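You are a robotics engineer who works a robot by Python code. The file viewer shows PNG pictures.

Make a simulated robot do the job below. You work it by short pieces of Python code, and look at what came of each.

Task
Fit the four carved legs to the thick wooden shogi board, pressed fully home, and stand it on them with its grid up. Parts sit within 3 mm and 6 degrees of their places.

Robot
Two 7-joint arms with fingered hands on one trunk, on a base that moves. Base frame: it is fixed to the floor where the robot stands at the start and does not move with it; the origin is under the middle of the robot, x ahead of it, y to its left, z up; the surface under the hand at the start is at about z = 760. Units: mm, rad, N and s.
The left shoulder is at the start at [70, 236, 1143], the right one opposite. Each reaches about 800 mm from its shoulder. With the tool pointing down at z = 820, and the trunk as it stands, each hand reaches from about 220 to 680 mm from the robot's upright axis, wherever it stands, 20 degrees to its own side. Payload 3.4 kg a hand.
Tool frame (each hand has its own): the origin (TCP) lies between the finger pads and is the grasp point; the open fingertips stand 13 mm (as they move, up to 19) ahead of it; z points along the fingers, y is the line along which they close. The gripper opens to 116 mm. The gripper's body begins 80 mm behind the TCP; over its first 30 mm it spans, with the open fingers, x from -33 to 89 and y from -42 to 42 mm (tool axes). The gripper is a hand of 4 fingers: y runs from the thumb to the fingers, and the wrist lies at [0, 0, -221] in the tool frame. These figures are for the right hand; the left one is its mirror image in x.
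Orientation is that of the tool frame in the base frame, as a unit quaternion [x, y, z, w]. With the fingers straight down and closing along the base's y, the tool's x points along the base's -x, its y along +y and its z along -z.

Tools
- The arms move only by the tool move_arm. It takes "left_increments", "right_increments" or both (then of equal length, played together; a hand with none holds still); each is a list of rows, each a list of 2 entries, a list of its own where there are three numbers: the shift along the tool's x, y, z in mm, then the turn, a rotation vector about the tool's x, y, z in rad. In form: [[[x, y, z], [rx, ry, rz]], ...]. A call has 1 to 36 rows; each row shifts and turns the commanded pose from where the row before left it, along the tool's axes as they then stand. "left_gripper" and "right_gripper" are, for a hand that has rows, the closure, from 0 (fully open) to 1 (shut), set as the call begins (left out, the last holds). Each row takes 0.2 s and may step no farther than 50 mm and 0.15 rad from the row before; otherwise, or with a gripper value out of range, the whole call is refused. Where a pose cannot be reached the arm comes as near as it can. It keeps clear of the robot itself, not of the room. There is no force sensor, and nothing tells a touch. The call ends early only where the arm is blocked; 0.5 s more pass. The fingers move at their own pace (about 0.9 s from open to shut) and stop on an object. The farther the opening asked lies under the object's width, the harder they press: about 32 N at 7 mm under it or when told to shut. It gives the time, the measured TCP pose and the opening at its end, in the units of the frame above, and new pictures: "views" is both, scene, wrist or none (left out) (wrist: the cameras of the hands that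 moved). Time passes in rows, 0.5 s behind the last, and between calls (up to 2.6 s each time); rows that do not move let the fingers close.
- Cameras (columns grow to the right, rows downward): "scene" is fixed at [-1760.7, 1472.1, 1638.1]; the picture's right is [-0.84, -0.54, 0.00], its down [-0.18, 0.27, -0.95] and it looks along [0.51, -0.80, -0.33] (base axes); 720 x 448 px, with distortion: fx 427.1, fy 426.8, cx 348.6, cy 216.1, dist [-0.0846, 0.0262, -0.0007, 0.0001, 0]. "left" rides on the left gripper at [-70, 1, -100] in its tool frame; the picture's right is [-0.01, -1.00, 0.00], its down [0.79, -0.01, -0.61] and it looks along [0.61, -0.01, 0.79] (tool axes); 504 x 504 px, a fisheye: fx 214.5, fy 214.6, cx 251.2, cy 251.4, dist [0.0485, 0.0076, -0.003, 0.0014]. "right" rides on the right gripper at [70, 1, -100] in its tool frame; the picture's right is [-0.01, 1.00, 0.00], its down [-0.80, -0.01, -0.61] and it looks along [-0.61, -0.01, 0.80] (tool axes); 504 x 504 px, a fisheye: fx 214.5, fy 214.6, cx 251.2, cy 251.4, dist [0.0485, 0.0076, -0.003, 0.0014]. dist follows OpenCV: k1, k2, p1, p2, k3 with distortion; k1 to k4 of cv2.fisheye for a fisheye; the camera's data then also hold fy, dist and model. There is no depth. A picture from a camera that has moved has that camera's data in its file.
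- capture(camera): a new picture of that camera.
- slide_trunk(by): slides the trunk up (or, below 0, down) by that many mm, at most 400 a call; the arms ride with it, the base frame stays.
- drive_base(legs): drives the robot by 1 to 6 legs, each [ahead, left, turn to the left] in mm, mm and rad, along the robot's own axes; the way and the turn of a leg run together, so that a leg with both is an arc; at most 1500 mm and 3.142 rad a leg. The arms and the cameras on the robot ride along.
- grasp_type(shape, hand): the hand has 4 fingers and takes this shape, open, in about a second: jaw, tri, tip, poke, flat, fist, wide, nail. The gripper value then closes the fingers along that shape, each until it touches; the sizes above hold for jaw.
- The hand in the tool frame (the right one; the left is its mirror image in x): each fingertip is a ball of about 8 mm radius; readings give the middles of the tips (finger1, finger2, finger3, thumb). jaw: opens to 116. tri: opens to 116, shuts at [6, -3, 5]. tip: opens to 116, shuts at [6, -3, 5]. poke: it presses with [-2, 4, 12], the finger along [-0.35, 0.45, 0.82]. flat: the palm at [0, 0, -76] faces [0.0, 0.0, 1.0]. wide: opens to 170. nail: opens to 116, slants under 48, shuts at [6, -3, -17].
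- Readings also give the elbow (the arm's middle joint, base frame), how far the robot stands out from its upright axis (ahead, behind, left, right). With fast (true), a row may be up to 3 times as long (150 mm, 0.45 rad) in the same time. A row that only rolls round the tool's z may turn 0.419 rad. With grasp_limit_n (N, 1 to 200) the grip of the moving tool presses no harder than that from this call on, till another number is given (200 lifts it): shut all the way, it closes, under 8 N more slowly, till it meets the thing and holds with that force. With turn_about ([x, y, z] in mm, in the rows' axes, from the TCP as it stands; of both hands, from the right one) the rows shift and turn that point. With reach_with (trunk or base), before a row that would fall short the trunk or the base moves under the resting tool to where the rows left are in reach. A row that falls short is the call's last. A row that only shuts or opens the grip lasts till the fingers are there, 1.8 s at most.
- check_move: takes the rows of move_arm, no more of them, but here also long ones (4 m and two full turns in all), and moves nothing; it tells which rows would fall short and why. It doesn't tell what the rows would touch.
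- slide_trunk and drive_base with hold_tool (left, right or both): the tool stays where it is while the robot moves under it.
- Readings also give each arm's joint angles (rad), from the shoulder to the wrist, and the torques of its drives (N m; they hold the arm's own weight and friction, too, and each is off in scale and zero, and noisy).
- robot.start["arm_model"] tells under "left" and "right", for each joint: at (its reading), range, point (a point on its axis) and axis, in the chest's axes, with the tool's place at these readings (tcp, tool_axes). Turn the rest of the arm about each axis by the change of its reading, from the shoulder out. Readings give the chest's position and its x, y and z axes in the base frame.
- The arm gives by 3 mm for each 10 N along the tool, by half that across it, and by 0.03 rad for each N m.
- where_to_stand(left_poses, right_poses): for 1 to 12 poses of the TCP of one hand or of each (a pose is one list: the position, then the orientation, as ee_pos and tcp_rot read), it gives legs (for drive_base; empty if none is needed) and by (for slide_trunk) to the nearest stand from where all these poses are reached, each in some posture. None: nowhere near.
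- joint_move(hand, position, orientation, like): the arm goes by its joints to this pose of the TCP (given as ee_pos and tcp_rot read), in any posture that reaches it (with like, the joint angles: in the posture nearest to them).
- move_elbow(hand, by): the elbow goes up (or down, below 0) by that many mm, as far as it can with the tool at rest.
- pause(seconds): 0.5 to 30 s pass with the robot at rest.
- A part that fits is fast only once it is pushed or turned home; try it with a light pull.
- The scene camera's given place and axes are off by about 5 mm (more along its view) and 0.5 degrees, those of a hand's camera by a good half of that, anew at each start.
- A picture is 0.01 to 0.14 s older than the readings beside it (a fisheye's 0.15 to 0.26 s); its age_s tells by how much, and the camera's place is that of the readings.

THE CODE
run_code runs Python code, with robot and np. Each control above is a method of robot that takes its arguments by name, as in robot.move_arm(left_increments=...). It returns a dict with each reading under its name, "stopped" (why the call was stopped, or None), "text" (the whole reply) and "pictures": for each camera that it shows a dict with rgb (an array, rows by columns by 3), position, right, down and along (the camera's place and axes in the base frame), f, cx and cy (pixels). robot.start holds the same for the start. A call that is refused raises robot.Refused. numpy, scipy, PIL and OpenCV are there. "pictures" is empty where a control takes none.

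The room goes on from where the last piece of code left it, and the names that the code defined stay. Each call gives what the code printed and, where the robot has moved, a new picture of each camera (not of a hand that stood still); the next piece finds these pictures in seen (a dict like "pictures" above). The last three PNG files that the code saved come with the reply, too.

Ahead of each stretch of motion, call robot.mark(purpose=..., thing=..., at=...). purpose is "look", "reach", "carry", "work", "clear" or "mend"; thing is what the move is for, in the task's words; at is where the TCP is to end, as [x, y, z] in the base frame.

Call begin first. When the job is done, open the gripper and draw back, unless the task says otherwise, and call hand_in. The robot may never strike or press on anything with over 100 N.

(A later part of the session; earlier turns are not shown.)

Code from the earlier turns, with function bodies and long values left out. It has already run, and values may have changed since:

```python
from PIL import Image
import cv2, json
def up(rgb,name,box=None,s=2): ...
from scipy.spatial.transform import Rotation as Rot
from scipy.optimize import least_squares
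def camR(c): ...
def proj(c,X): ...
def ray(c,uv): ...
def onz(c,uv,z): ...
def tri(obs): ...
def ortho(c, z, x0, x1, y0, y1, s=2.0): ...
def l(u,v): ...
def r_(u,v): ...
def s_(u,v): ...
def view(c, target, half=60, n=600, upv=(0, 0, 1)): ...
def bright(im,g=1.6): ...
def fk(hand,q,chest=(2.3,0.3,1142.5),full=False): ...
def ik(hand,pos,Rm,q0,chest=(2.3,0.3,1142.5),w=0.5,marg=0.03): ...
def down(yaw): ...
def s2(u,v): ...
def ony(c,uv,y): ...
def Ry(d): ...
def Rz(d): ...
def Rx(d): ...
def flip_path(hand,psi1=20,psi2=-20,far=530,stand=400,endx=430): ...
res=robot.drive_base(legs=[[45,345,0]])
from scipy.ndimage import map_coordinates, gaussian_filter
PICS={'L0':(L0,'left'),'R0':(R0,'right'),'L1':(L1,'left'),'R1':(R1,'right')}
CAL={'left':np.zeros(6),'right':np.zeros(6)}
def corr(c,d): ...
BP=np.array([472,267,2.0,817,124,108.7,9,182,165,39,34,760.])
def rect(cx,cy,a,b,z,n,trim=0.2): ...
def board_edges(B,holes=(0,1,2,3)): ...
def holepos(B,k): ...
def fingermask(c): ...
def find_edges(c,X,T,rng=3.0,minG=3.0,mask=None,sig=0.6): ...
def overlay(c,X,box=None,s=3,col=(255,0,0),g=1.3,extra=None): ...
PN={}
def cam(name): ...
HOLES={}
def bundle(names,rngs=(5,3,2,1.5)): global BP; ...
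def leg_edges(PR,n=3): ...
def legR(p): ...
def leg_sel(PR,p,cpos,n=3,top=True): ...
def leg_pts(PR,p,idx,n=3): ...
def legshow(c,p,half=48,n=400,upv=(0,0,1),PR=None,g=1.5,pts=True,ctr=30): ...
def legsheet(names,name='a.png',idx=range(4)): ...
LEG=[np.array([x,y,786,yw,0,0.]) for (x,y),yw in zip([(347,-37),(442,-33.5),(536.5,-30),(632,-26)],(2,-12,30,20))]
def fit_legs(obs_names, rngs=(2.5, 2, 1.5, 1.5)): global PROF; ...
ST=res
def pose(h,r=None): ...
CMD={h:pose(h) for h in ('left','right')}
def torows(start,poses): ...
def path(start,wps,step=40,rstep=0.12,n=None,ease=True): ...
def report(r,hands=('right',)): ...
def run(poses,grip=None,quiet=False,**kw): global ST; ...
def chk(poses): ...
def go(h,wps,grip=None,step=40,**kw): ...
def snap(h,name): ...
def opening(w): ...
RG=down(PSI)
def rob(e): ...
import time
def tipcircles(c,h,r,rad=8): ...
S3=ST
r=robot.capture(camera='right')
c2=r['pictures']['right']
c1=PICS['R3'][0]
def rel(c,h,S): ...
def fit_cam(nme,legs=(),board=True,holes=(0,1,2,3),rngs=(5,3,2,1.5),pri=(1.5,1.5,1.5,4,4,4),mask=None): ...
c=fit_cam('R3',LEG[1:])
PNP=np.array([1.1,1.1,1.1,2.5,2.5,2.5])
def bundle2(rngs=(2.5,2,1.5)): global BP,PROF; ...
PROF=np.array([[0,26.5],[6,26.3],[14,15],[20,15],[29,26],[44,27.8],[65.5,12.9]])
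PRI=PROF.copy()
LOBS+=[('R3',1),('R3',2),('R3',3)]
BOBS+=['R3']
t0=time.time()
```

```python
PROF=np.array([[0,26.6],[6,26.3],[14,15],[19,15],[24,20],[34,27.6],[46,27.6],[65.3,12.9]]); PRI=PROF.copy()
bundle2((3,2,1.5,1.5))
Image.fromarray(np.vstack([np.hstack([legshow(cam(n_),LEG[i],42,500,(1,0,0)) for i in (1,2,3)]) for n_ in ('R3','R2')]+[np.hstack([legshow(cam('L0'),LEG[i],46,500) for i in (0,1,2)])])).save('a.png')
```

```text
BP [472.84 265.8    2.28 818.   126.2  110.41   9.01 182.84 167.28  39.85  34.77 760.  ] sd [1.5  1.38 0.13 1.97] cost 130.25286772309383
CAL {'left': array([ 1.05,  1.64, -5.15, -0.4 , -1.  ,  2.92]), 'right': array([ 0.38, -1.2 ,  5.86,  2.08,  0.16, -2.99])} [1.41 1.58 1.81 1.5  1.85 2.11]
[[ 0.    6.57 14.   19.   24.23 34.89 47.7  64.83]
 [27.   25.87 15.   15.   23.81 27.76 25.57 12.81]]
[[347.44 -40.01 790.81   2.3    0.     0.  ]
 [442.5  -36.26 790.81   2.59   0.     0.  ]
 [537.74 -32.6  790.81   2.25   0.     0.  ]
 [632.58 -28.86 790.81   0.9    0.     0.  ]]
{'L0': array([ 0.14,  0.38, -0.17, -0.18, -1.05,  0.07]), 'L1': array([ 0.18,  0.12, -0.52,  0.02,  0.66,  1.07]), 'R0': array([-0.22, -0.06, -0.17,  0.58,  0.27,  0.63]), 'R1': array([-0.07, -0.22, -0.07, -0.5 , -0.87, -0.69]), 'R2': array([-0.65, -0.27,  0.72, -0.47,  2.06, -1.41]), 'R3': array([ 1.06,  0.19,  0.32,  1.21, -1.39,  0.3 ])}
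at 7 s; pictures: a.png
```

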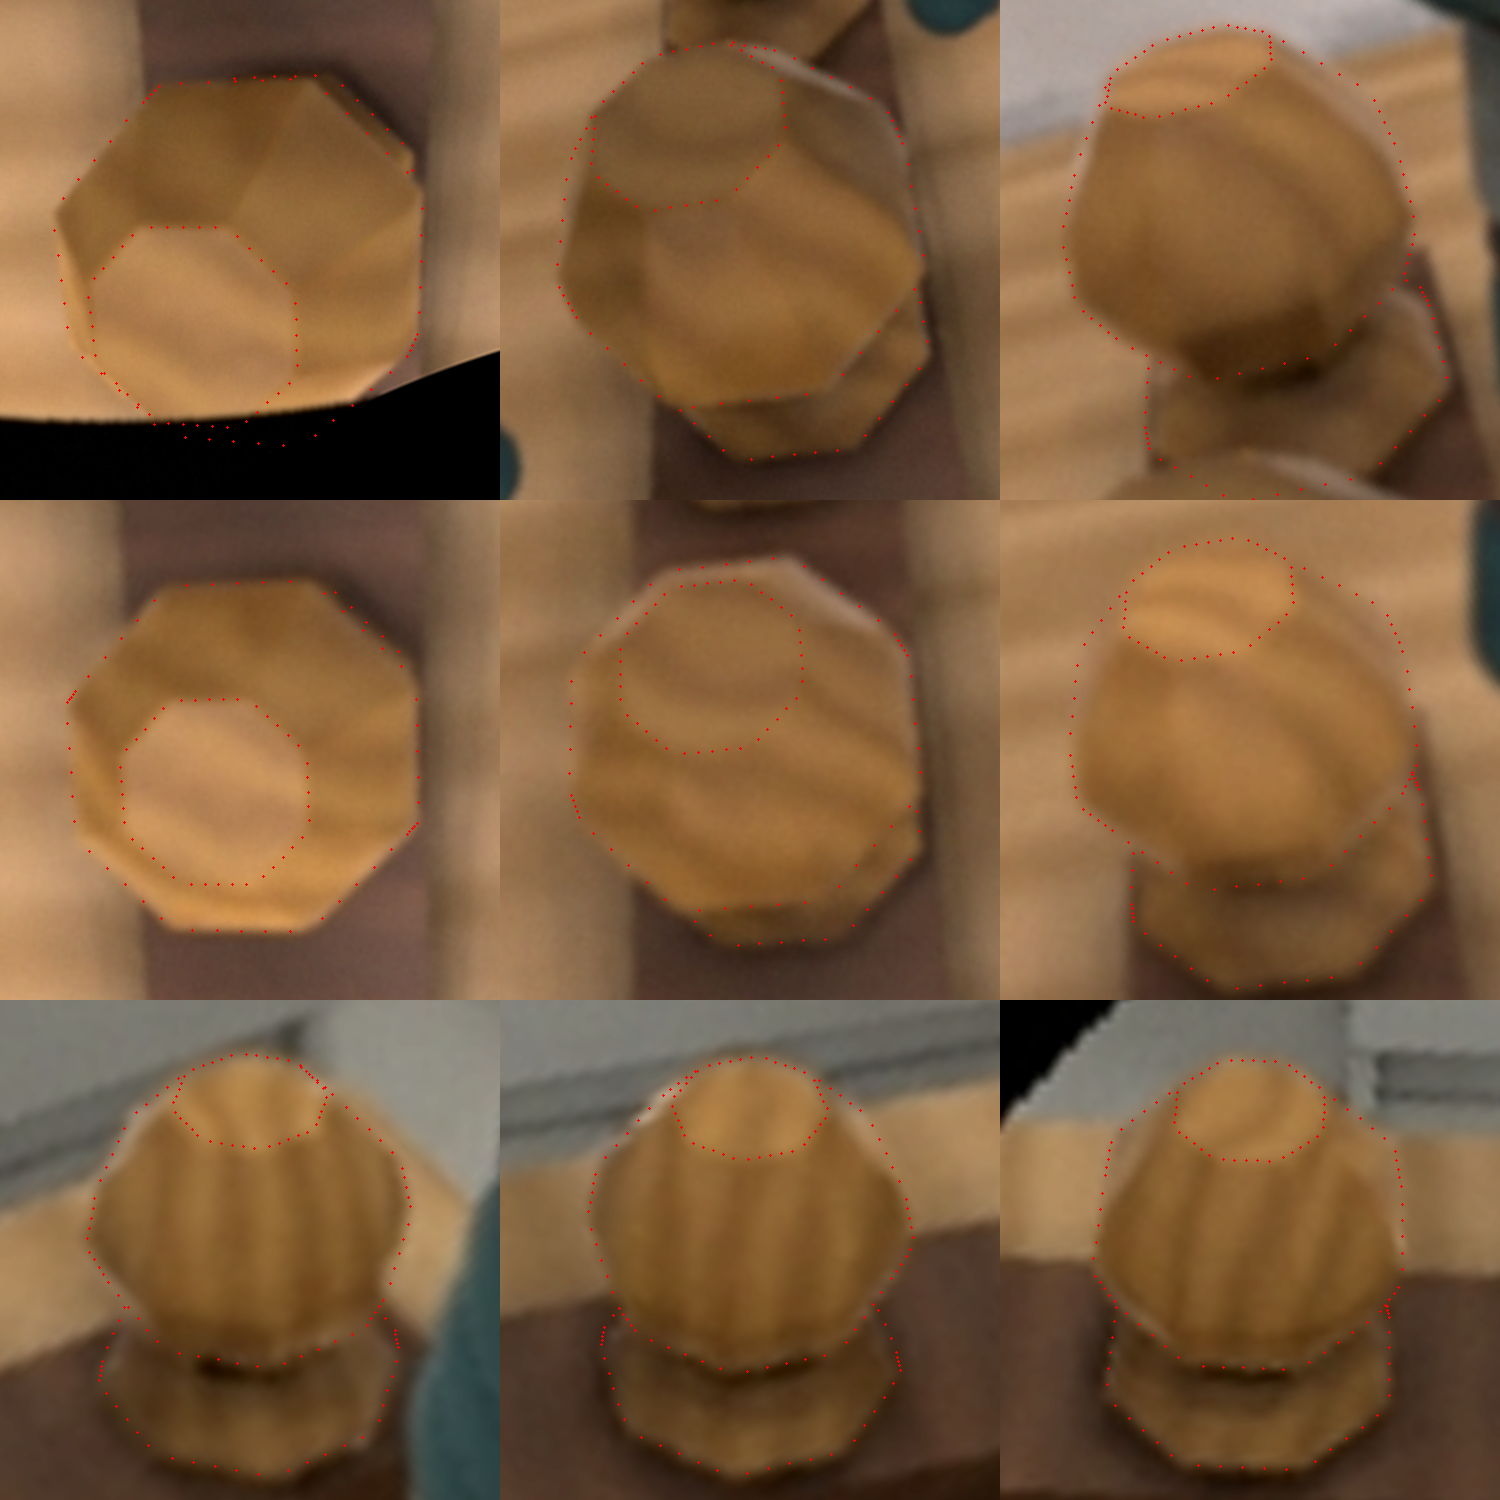

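```python
def mount(h,lst):
    a=[rel(PICS[n][0],h,S) for n,S in lst]; return np.mean([x[0] for x in a],0),Rot.from_matrix(np.array([x[1] for x in a])).mean().as_matrix()
MT={'right':mount('right',[('R0',robot.start),('R1',res),('R3',S3)]),'left':mount('left',[('L0',robot.start),('L1',res)])}
def tcp_from(c,h='right'):
    a,M=MT[h]; d=CAL[h]; a2=a+M.T@d[:3]; M2=Rot.from_rotvec(d[3:]*1e-3).as_matrix()@M
    R=camR(c).T@M2; return c['position']-R@a2,R
p,R=tcp_from(cam('R3')); print('tcp by vision',p,np.degrees(Rot.from_matrix(R@RG.T).as_rotvec()))
def inhand(c,L):
    p,R=tcp_from(c); Rl=legR(L); return R.T@(L[:3]+Rl@[0,0,39]-p), R.T@Rl
print('bulb centre in tool',inhand(cam('R3'),LEG[2])[0])
robot.mark(purpose="reach",thing="third carved leg",at=[537.5,-32.6,835])
run({'right':[CMD['right']]},1.0)
c=snap('right','R4'); S4=ST
Image.fromarray(np.hstack([overlay(cam(n_),leg_pts(PROF,LEG[2],leg_sel(PROF,LEG[2],c['position'],5),5)[0],(150,130,350,360),4) for n_ in ('R3','R4')])).save('a.png')
```

```text
tcp by vision [537.82 -31.45 836.85] [ 0.02 -0.41 -0.11]
bulb centre in tool [ 0.59 -1.    7.04]
right pos [537.1 -30.7 837.2] err [0.65 2.1  2.7 ] rot err deg [ 0.1  -0.45 -0.09] w 38.8
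   q [1.391, 1.152, -1.599, 1.573, -1.649, 1.368, 1.566] tq [7.46, 0.03, 5.23, 0.73, -0.01, -0.02, 0.16] 
   tips [[18.8, 27.1, 4.3], [-18.7, 25.5, 4.4], [-19.9, -25.0, 4.0], [20.1, -25.9, 2.4]] elbow [250.2, -125.6, 1120.0]
t 10.1 stopped None chest [49.8, 346.3, 1145.3]
at 10 s; pictures: scene, right, a.png
```

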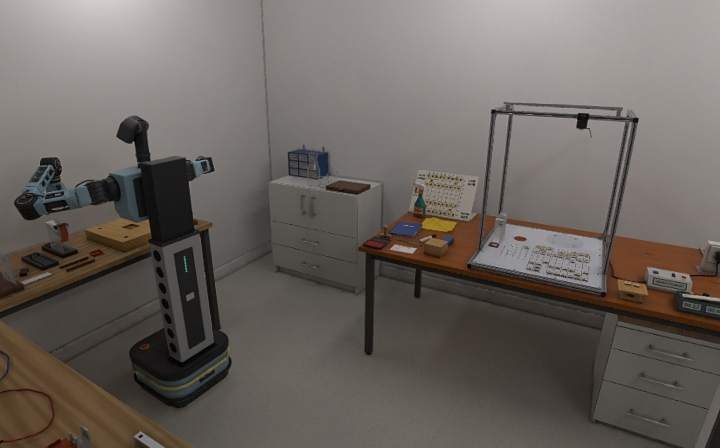

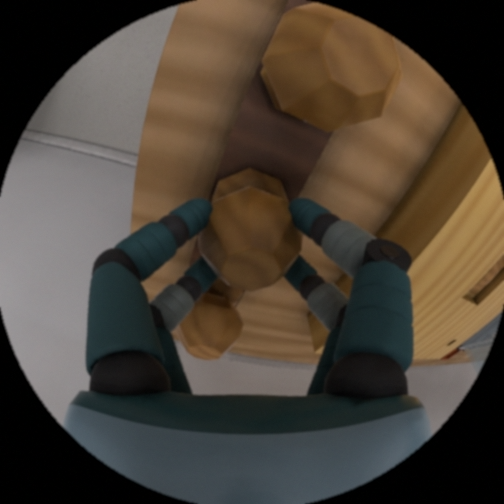

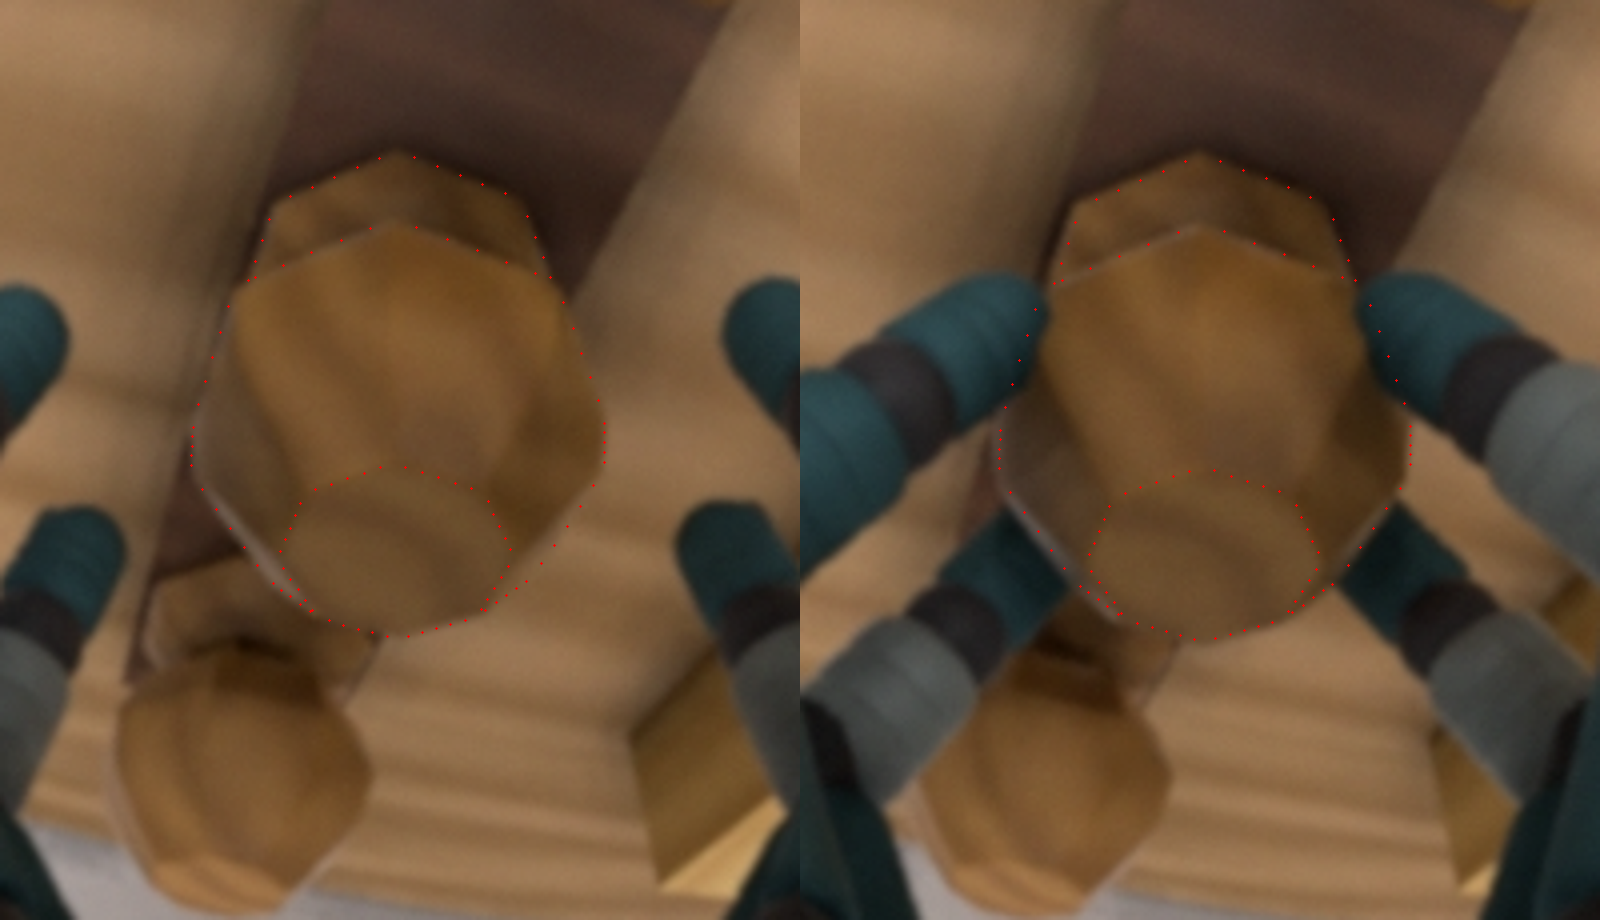

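```python
fit_cam('R4',[LEG[1],LEG[3]])
p0=CMD['right'][0]
robot.mark(purpose="carry",thing="third carved leg to the far left hole of the board",at=[594,381,865])
ps=[(p0+[0,0,dz],RG) for dz in (6,18,38,65)]; ps+=path(ps[-1],[(p0+[3,45,92],RG),((566,235,930),RG)],42,ease=False)
ps.append((np.array([569,252,930.]),RG))
run({'right':ps})
cR=snap('right','R5'); cL=snap('left','L5'); S5=ST
p,R=pose('right')
Image.fromarray(bright(view(cL,p+[0,0,-35],70,800)['rgb'],1.6)).save('l.png'); up(cR['rgb'],'r.png',None,2)
```

```text
R4 cam fit [ 1.15 -0.57  0.92  2.5  -0.48  1.68] sd [0.14 0.24 0.14 1.28 0.87 0.73] n 146 med 0.26
right pos [568.5 252.7 931.5] err [-0.5  0.7  1.5] rot err deg [-0.01 -0.47 -0.09] w 38.7
   q [1.532, 0.454, -1.501, 1.45, -1.621, 1.614, 2.129] tq [10.75, -1.36, 5.78, 1.16, 0.05, -0.02, 0.17] 
   tips [[18.8, 27.1, 4.3], [-18.7, 25.5, 4.4], [-19.9, -25.0, 4.0], [18.6, -25.9, 2.5]] elbow [374.9, 11.8, 1142.7]
t 14.0 stopped None chest [48.9, 347.2, 1147.2]
at 14 s; pictures: scene, right, l.png, r.png
```

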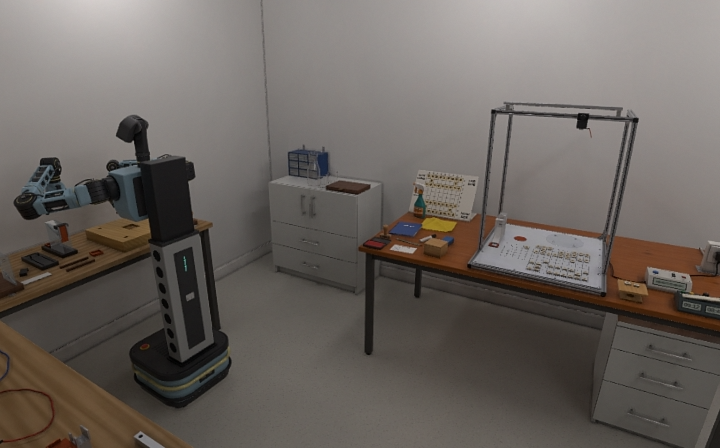

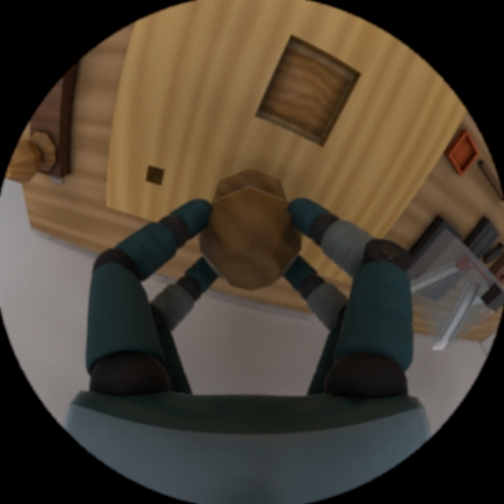

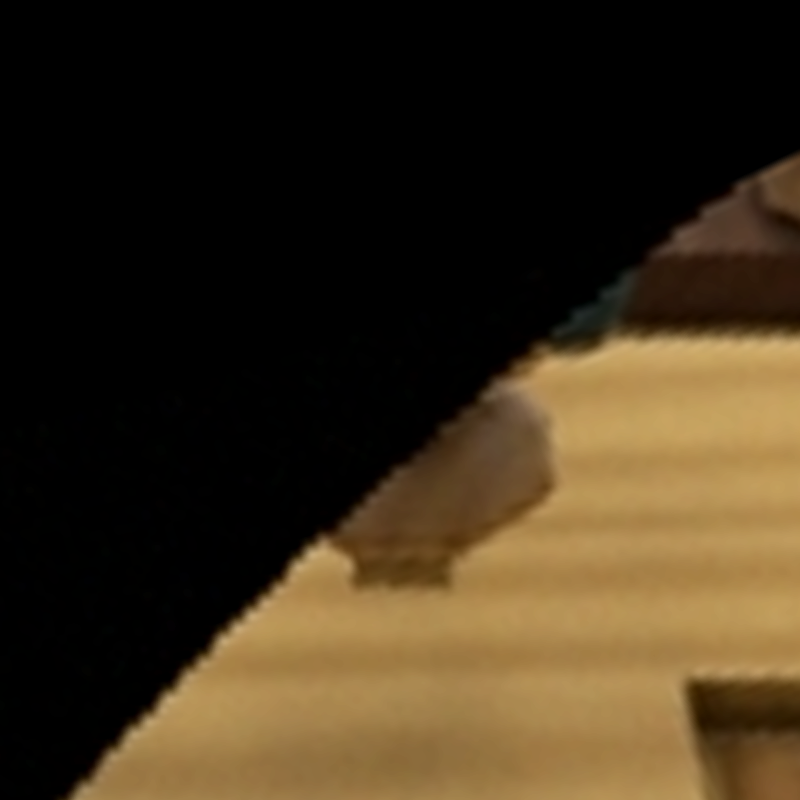

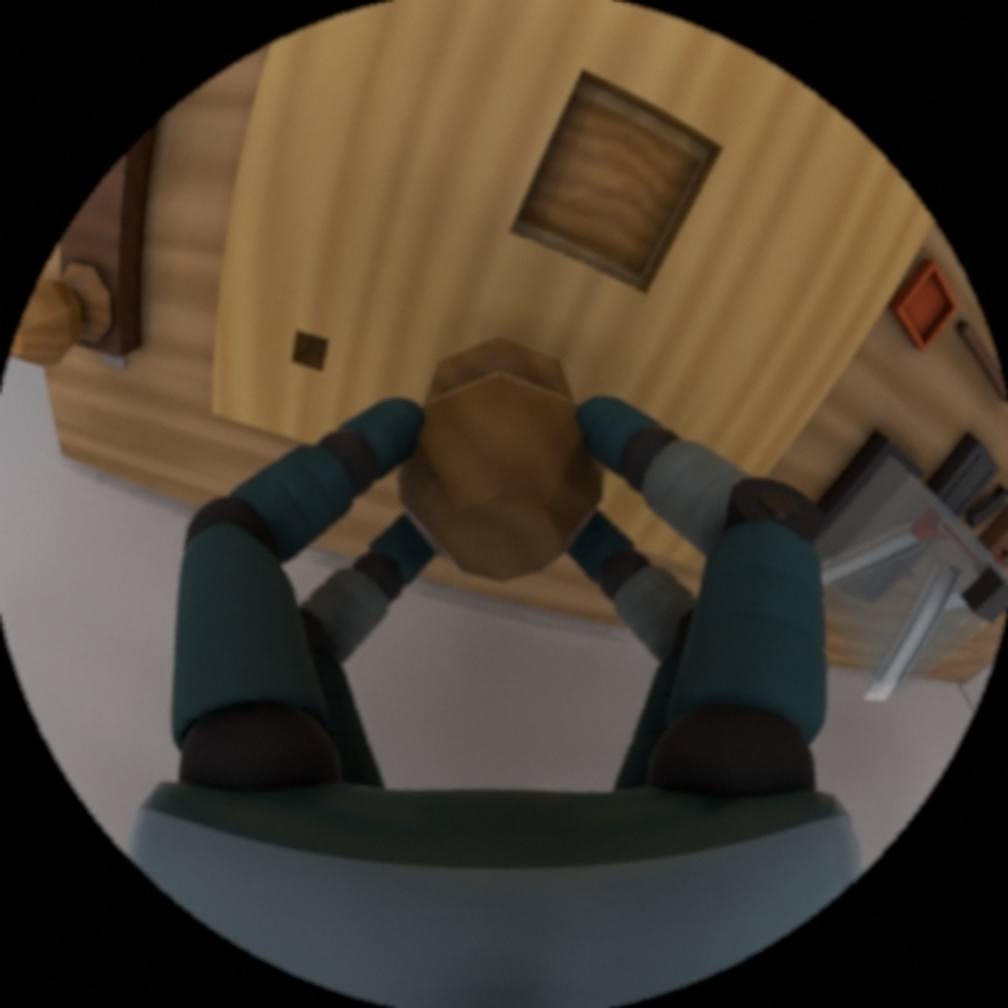

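```python
def legmask(c,L,grow=9):
    X=leg_edges(PROF,3)[0]@legR(L).T+L[:3]; m=np.zeros((504,504),'u1'); p=proj(c,X)
    cv2.fillConvexPoly(m,cv2.convexHull(p.astype('f4')).round().astype('i4'),1); return cv2.dilate(m,np.ones((grow,grow),'u1'))>0
def handmask(c):
    m=fingermask(c); im=gaussian_filter(c['rgb'].astype(float),(1,1,0)); g=(im[...,0]-im[...,2])<0.16*im[...,0]
    g=cv2.dilate(g.astype('u1'),np.ones((7,7),'u1'))>0; yy,xx=np.mgrid[:504,:504]
    return m|(g&(yy>195)&(abs(xx-251)<185))|(yy>385)
def L_from(pos,Rl):
    yaw=np.degrees(np.arctan2(Rl[1,0]-Rl[0,1],Rl[0,0]+Rl[1,1])); rv=np.degrees(Rot.from_matrix(Rl@Rz(-yaw)).as_rotvec()); return np.r_[pos,yaw,rv[:2]]
def L_hand(c,H):
    p,R=tcp_from(c); Rl=R@H[1]; return L_from(p+R@H[0]-Rl@[0,0,39],Rl)
def fit_hand(nme,H0,rngs=(3,2,1.5),pri=(1,1,1,1.,1.,1.5),verbose=True):
    c=cam(nme); m=fingermask(c); x=np.zeros(6)
    mk=lambda x:(H0[0]+x[:3],Rot.from_rotvec(np.radians(x[3:])).as_matrix()@H0[1]); XL,TL=leg_edges(PROF,5)[:2]
    for rg in rngs:
        L=L_hand(c,mk(x)); idx=leg_sel(PROF,L,c['position'],5); X,T=leg_pts(PROF,L,idx,5); q,n,ok,G=find_edges(c,X,T,rg,1.2,m); w=np.clip(G[ok]/8,.3,1)
        def f(x):
            L=L_hand(c,mk(x)); return np.r_[0.5*w*rob(((proj(c,XL[idx[ok]]@legR(L).T+L[:3])-q[ok])*n[ok]).sum(1)/0.35),x/np.array(pri)]
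        s=least_squares(f,x); x=s.x
    H=mk(x)
    if verbose: print(nme,'in-hand change',x,'sd',np.sqrt(np.diag(np.linalg.inv(s.jac.T@s.jac))),'tenon tip in tool',H[0]+H[1]@[0,0,-59])
    return H
H3=inhand(cam('R3'),LEG[2]); print(H3[0]+H3[1]@[0,0,-59])
Ha=fit_hand('R3',H3); Hb=fit_hand('R4',H3); H=fit_hand('R5',H3)
c=cam('R5'); c=fit_cam('R5',[],mask=handmask(c)|legmask(c,L_hand(c,H)))
L=L_hand(c,H); print('leg',L,'tcp',tcp_from(c)[0])
cL=fit_cam('L5',[],holes=(2,3,0))
def tenon_pts(L,hw=8.6,ln=20):
    P_=[[sx*hw,sy*hw,-z] for sx in(-1,1) for sy in(-1,1) for z in np.linspace(0,ln,9)]+[list(r[:3]) for r in rect(0,0,hw,hw,-ln,5,0.1)]
    return np.array(P_)@legR(L).T+L[:3]
def sideshow(c,L,half=45,n=600,ctr=5,holes=True):
    vc=view(c,L[:3]+[0,0,ctr],half,n); im=bright(vc['rgb'],1.6)
    for X,col in ((leg_pts(PROF,L,leg_sel(PROF,L,c['position'],4),4)[0],(255,0,0)),(tenon_pts(L),(0,0,255)),(board_edges(BP)[0],(0,255,0))):
        for u,v in proj(vc,X):
            if abs(u)<3e3 and abs(v)<3e3: cv2.circle(im,(int(round(u)),int(round(v))),1,col,-1)
    return im
Image.fromarray(np.hstack([legshow(c,L,42,600,(1,0,0),g=2.2),sideshow(cL,L)])).save('a.png')
Image.fromarray(overlay(c,board_edges(BP)[0],(50,0,500,330),3)).save('b.png')
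```

```text
[ 0.99 -0.84 66.04]
R3 in-hand change [ 0.09 -0.07 -0.19 -0.    0.   -0.14] sd [0.21 0.11 0.28 0.31 0.35 0.83] tenon tip in tool [ 1.08 -0.91 65.85]
R4 in-hand change [ 0.14  0.4  -1.49  0.68  0.12  0.3 ] sd [0.21 0.13 0.3  0.32 0.34 0.85] tenon tip in tool [ 1.25 -1.13 64.55]
R5 in-hand change [-0.25  0.52 -0.55  0.47  0.27 -0.18] sd [0.27 0.12 0.31 0.3  0.4  0.95] tenon tip in tool [ 1.02 -0.81 65.48]
R5 cam fit [ 0.43  0.65  0.95 -1.01 -0.82  1.03] sd [0.42 0.55 0.34 2.64 1.56 1.36] n 67 med 0.12
leg [569.97 253.4  885.69   2.45  -0.58   0.  ] tcp [570.04 254.37 931.18]
L5 cam fit [-1.7  -0.56 -1.98  0.49 -0.34  1.54] sd [0.54 1.08 0.81 2.12 1.6  2.02] n 102 med 0.12
at 14 s; pictures: a.png, b.png
```

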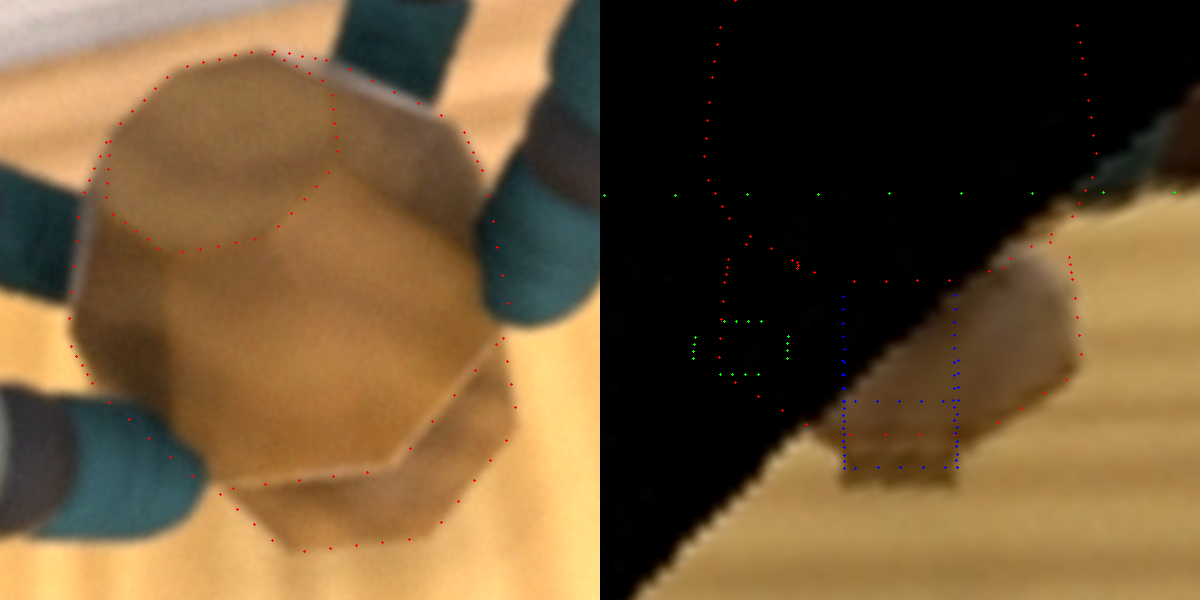

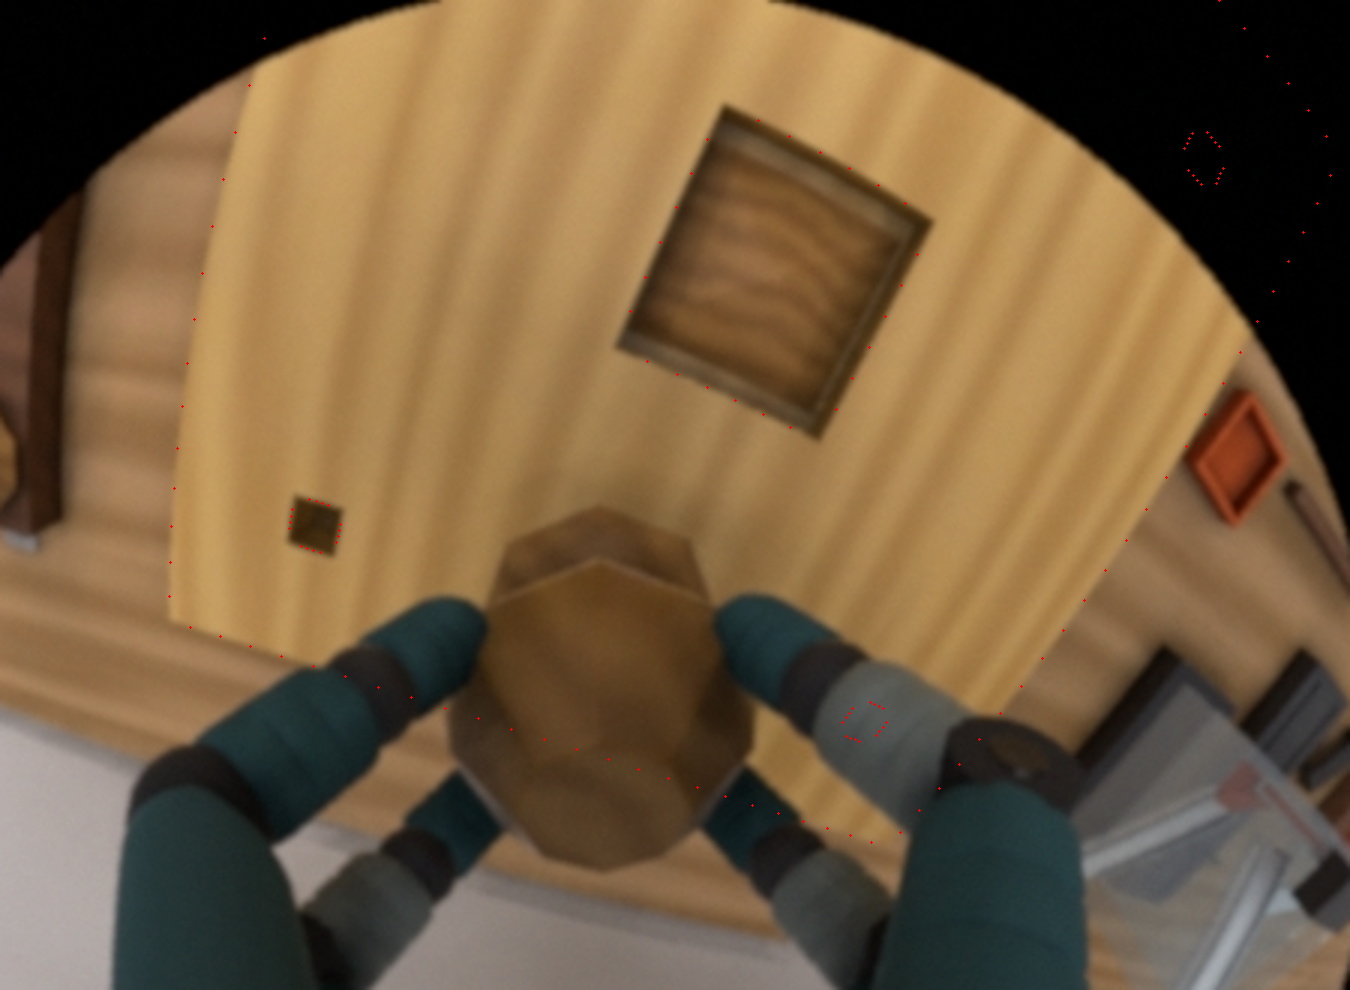

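```python
TEN=22.5
def aim(c,H,k,zsh,rotfix=True,d=(0,0,0)):
    # commanded pose that brings the leg's shoulder over hole k at height zsh above the board
    L=L_hand(c,H); p,R=tcp_from(c); Rl=legR(L)
    dR=Rz(BP[2]+90*round((L[3]-BP[2])/90))@Rl.T if rotfix else np.eye(3)
    tip=L[:3]+Rl@[0,0,-TEN]; want=holepos(BP,k)+[0,0,zsh-TEN]+np.array(d)
    pn=want-dR@(tip-p); return CMD['right'][0]+(pn-p),dR@CMD['right'][1]
def offs(c,H,k):
    L=L_hand(c,H); tip=L[:3]+legR(L)@[0,0,-TEN]; o=tip-holepos(BP,k); print('tip-hole',o,'shoulder gap',round(L[2]-BP[3],2),'yaw',round(L[3]-BP[2],2),'tilt',L[4:]); return L
T1=aim(c,H,3,TEN+7); print(T1[0])
ps=path(CMD['right'],[(T1[0]+[-3,-18,22],T1[1]),T1],32); chk({'right':ps})
run({'right':ps})
def look(nme,k,H0,holes=(0,1,2,3),legs=(),left=True):
    c=snap('right',nme); H=fit_hand(nme,H0); m=handmask(c)|legmask(c,L_hand(c,H))
    for l_ in legs: m|=legmask(c,l_)
    c=fit_cam(nme,[],holes=holes,mask=m); L=offs(c,H,k); print('tcp by vision',tcp_from(c)[0],'cmd',CMD['right'][0])
    ims=[legshow(c,L,42,600,(1,0,0),g=2.2)]
    if left:
        cl=snap('left','L'+nme); m=legmask(cl,L,15)
        for l_ in legs: m|=legmask(cl,l_)
        cl=fit_cam('L'+nme,[],holes=holes,mask=m); ims.append(sideshow(cl,L))
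    Image.fromarray(np.hstack(ims)).save('a.png'); Image.fromarray(overlay(c,board_edges(BP)[0],(30,0,480,330),2)).save('b.png')
    return c,H,L
c,H,L=look('R6',3,H3)
```

```text
[593.57 379.3  891.81]
every row is in reach
right fingertips at the last pose, as now bent (base frame): [[564.0, 397.0, 890.0], [599.0, 412.0, 890.0], [621.0, 365.0, 890.0], [586.0, 349.0, 890.0]]
right pos [594.6 381.  893.6] err [1.03 1.7  1.79] rot err deg [ 0.03 -0.1   0.07] w 38.8
   q [1.487, -0.044, -1.538, 0.894, -1.66, 1.536, 2.073] tq [11.08, -1.59, 3.88, 1.29, -0.06, -0.11, 0.15] 
   tips [[18.8, 27.1, 4.3], [-18.7, 25.5, 4.4], [-19.9, -25.0, 4.0], [18.6, -25.9, 2.5]] elbow [386.8, 149.4, 1127.4]
t 15.8 stopped None chest [49.0, 347.4, 1148.0]
R6 in-hand change [-0.21  0.48 -0.57  0.39  0.18 -0.04] sd [0.27 0.15 0.3  0.49 0.65 1.08] tenon tip in tool [ 0.97 -0.76 65.46]
R6 cam fit [-0.03  0.7  -1.78 -0.58 -1.58 -1.2 ] sd [0.51 0.51 0.46 3.14 2.41 1.8 ] n 35 med 0.13
tip-hole [-0.07 -1.04  9.28] shoulder gap 31.78 yaw 0.0 tilt [0.2  0.17]
tcp by vision [594.77 380.46 895.26] cmd [593.57 379.3  891.81]
LR6 cam fit [-2.07 -0.57 -1.92  0.23 -0.29  1.78] sd [0.55 1.11 0.88 2.24 1.65 2.12] n 86 med 0.13
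at 16 s; pictures: scene, right, a.png, b.png
```

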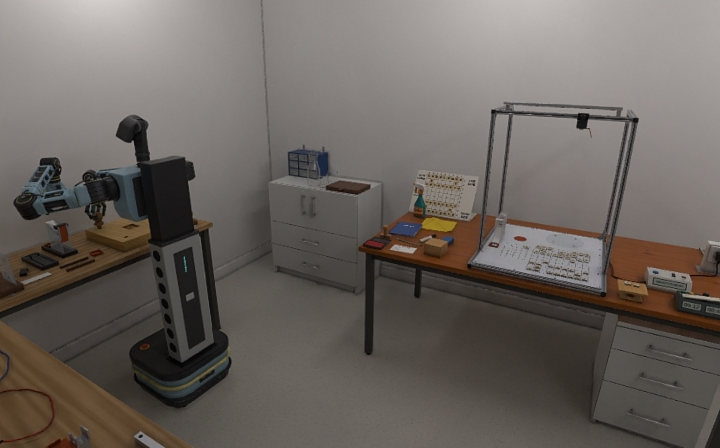

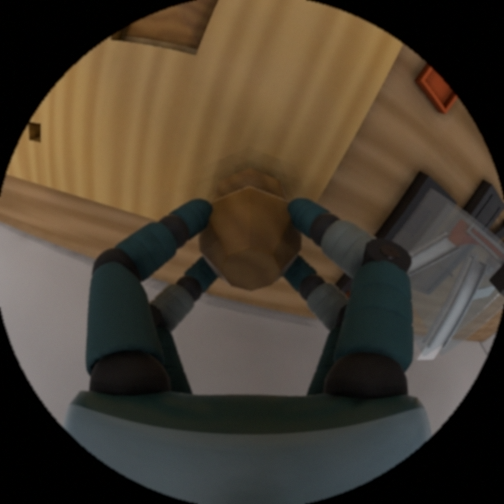

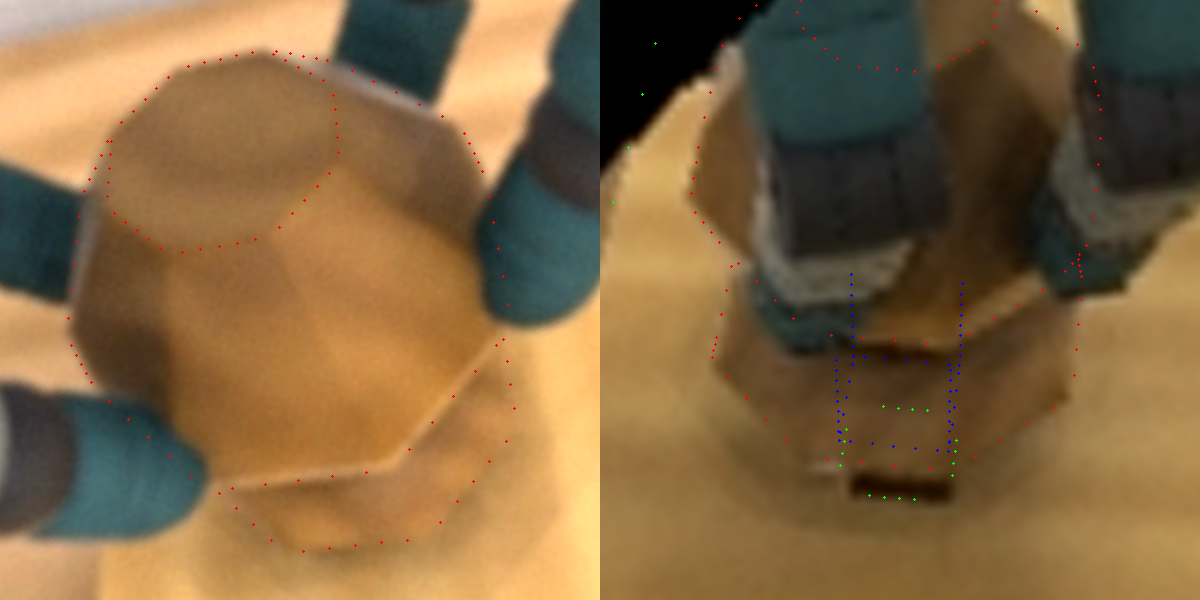

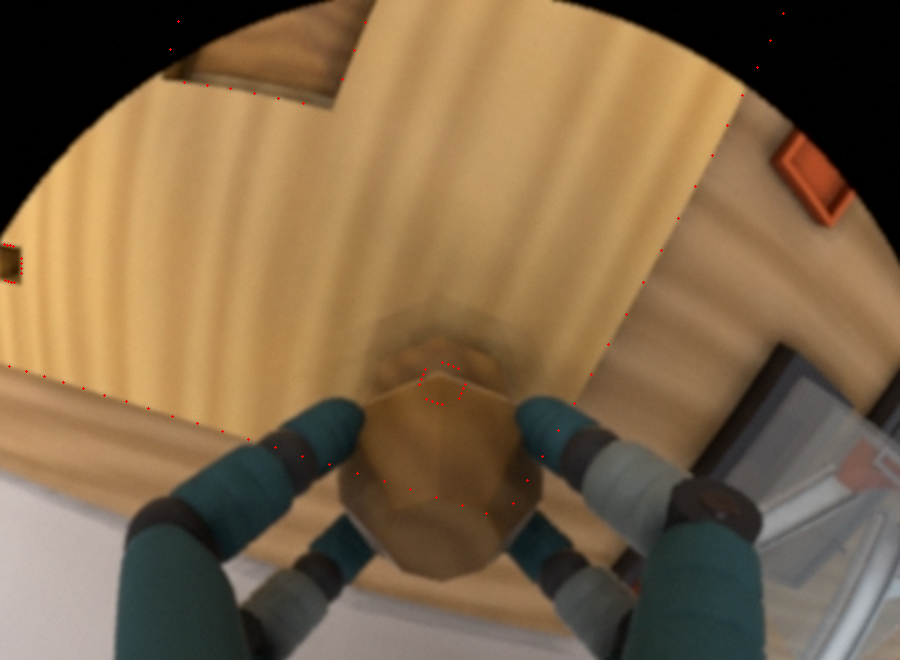

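```python
def board_edges(B,holes=(0,1,2,3)):
    E=[]
    for k,(sx,sy) in enumerate([(-1,-1),(1,-1),(-1,1),(1,1)]):
        if k in holes: E+=rect(sx*B[4],sy*B[5],B[6],B[6],0,4,0.3)
    E+=rect(0,0,B[7],B[8],0,70,0.015); E+=rect(0,0,B[9],B[10],0,14,0.08)
    E=np.array(E); R=Rz(B[2]); return E[:,:3]@R.T+[B[0],B[1],B[3]],E[:,3:]@R.T
c=cam('R6'); m=handmask(c)|legmask(c,L_hand(c,H))
for pri in [(1.5,1.5,1.5,4,4,4),(1,1,1,2,2,2),(5,5,5,15,15,15)]:
    c=fit_cam('R6',[],mask=m,pri=pri); offs(c,H,3); offs(c,Hb,3)
c=fit_cam('R6',[],mask=m)
X,T=board_edges(BP); q,n,ok,G=find_edges(c,X,T,1.5,5,m); print(((proj(c,X)-q)*n).sum(1)[ok])
Image.fromarray(overlay(c,X[ok],(0,0,480,330),3)).save('b.png')
```

```text
R6 cam fit [-0.18  0.77 -1.98 -0.37 -2.14 -1.5 ] sd [0.37 0.42 0.36 2.65 1.94 1.24] n 88 med 0.02
tip-hole [-0.07 -1.09  9.5 ] shoulder gap 32.0 yaw 0.01 tilt [0.24 0.18]
tip-hole [-0.17 -1.57 10.41] shoulder gap 32.91 yaw -0.33 tilt [0. 0.]
R6 cam fit [ 0.11  0.71 -1.82 -0.33 -0.97 -1.04] sd [0.33 0.29 0.28 1.7  1.52 1.08] n 88 med 0.02
tip-hole [-0.05 -1.01  9.34] shoulder gap 31.84 yaw -0.01 tilt [0.18 0.15]
tip-hole [-0.15 -1.48 10.25] shoulder gap 32.75 yaw -0.35 tilt [-0.06 -0.03]
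R6 cam fit [-0.36  0.68 -2.13  0.32 -3.15 -1.65] sd [0.41 0.59 0.48 3.8  2.16 1.34] n 88 med 0.12
tip-hole [-0.12 -1.12  9.61] shoulder gap 32.11 yaw 0.04 tilt [0.3  0.16]
tip-hole [-0.22 -1.6  10.52] shoulder gap 33.02 yaw -0.3 tilt [ 0.06 -0.01]
R6 cam fit [-0.17  0.78 -1.96 -0.48 -2.08 -1.47] sd [0.37 0.42 0.36 2.65 1.94 1.24] n 88 med 0.01
[ 0.37  0.37  0.37 -0.12 -0.25  0.   -0.12 -0.25  0.12  0.12  0.    0.    0.12  0.    0.12  0.12  0.    0.    0.    0.12 -0.12  0.    0.   -0.12  0.    0.12
  0.    0.    0.25  0.    0.12  0.    0.    0.    0.    0.    0.12  0.    0.   -0.12  0.    0.12  0.    0.    0.    0.    0.    0.    0.   -0.12  0.    0.12
 -0.12  0.    0.    0.    0.    0.    0.    0.    0.12  0.25  0.12  0.12  0.    0.    0.    0.    0.12  0.    0.    0.   -0.12 -0.12 -0.12 -0.25  0.12  0.
 -0.12 -0.12  0.   -0.12  0.12 -0.25  0.25  0.12  0.   -0.25]
at 16 s; pictures: b.png
```

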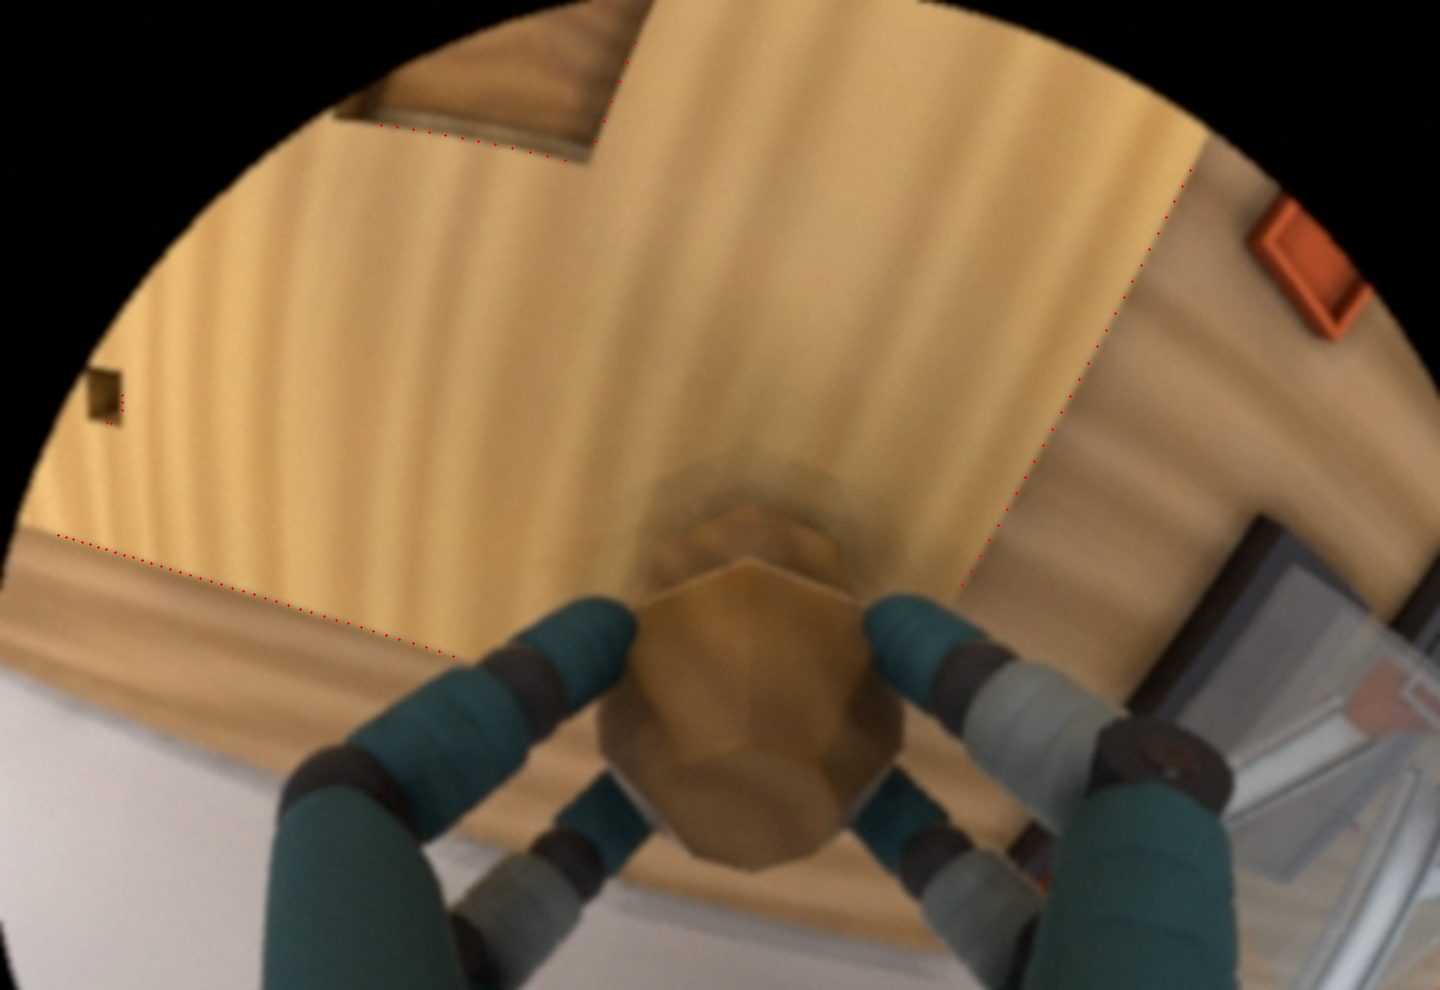

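```python
robot.mark(purpose="work",thing="press the third leg into the far left hole",at=[594.8,381.5,863])
p0,Rc=CMD['right']; d=np.array([0.1,1.15,0])
run({'right':[(p0+d+[0,0,-dz],Rc) for dz in (3,6.5,9.5,12,14.5)]})
c,H,L=look('R7',3,H3)
```

```text
right pos [593.7 382.  879.4] err [0.03 1.55 2.09] rot err deg [-0.15 -0.37  0.07] w 38.7
   q [1.464, -0.054, -1.552, 0.876, -1.67, 1.511, 2.068] tq [10.92, -2.24, 4.09, 1.5, 0.25, -0.26, 0.19] 
   tips [[18.8, 25.7, 4.0], [-18.7, 25.5, 4.4], [-19.9, -25.0, 4.0], [18.6, -25.9, 2.5]] elbow [382.9, 153.6, 1121.7]
t 17.5 stopped None chest [48.9, 347.3, 1148.0]
R7 in-hand change [-0.17  0.37 -0.61  0.46  0.19 -0.43] sd [0.23 0.14 0.29 0.41 0.43 0.99] tenon tip in tool [ 1.02 -0.94 65.42]
R7 cam fit [-0.57  0.6   0.32  1.13 -1.43 -0.82] sd [0.34 0.41 0.34 2.77 2.21 1.42] n 71 med 0.09
tip-hole [ 0.25  0.46 -6.09] shoulder gap 16.41 yaw 0.38 tilt [-0.04  0.06]
tcp by vision [594.95 382.36 879.85] cmd [593.67 380.45 877.31]
LR7 cam fit [-1.42 -0.19 -2.71  1.28  1.02  2.44] sd [0.38 0.97 0.62 1.78 1.19 1.68] n 206 med 0.12
at 17 s; pictures: scene, right, a.png, b.png
```

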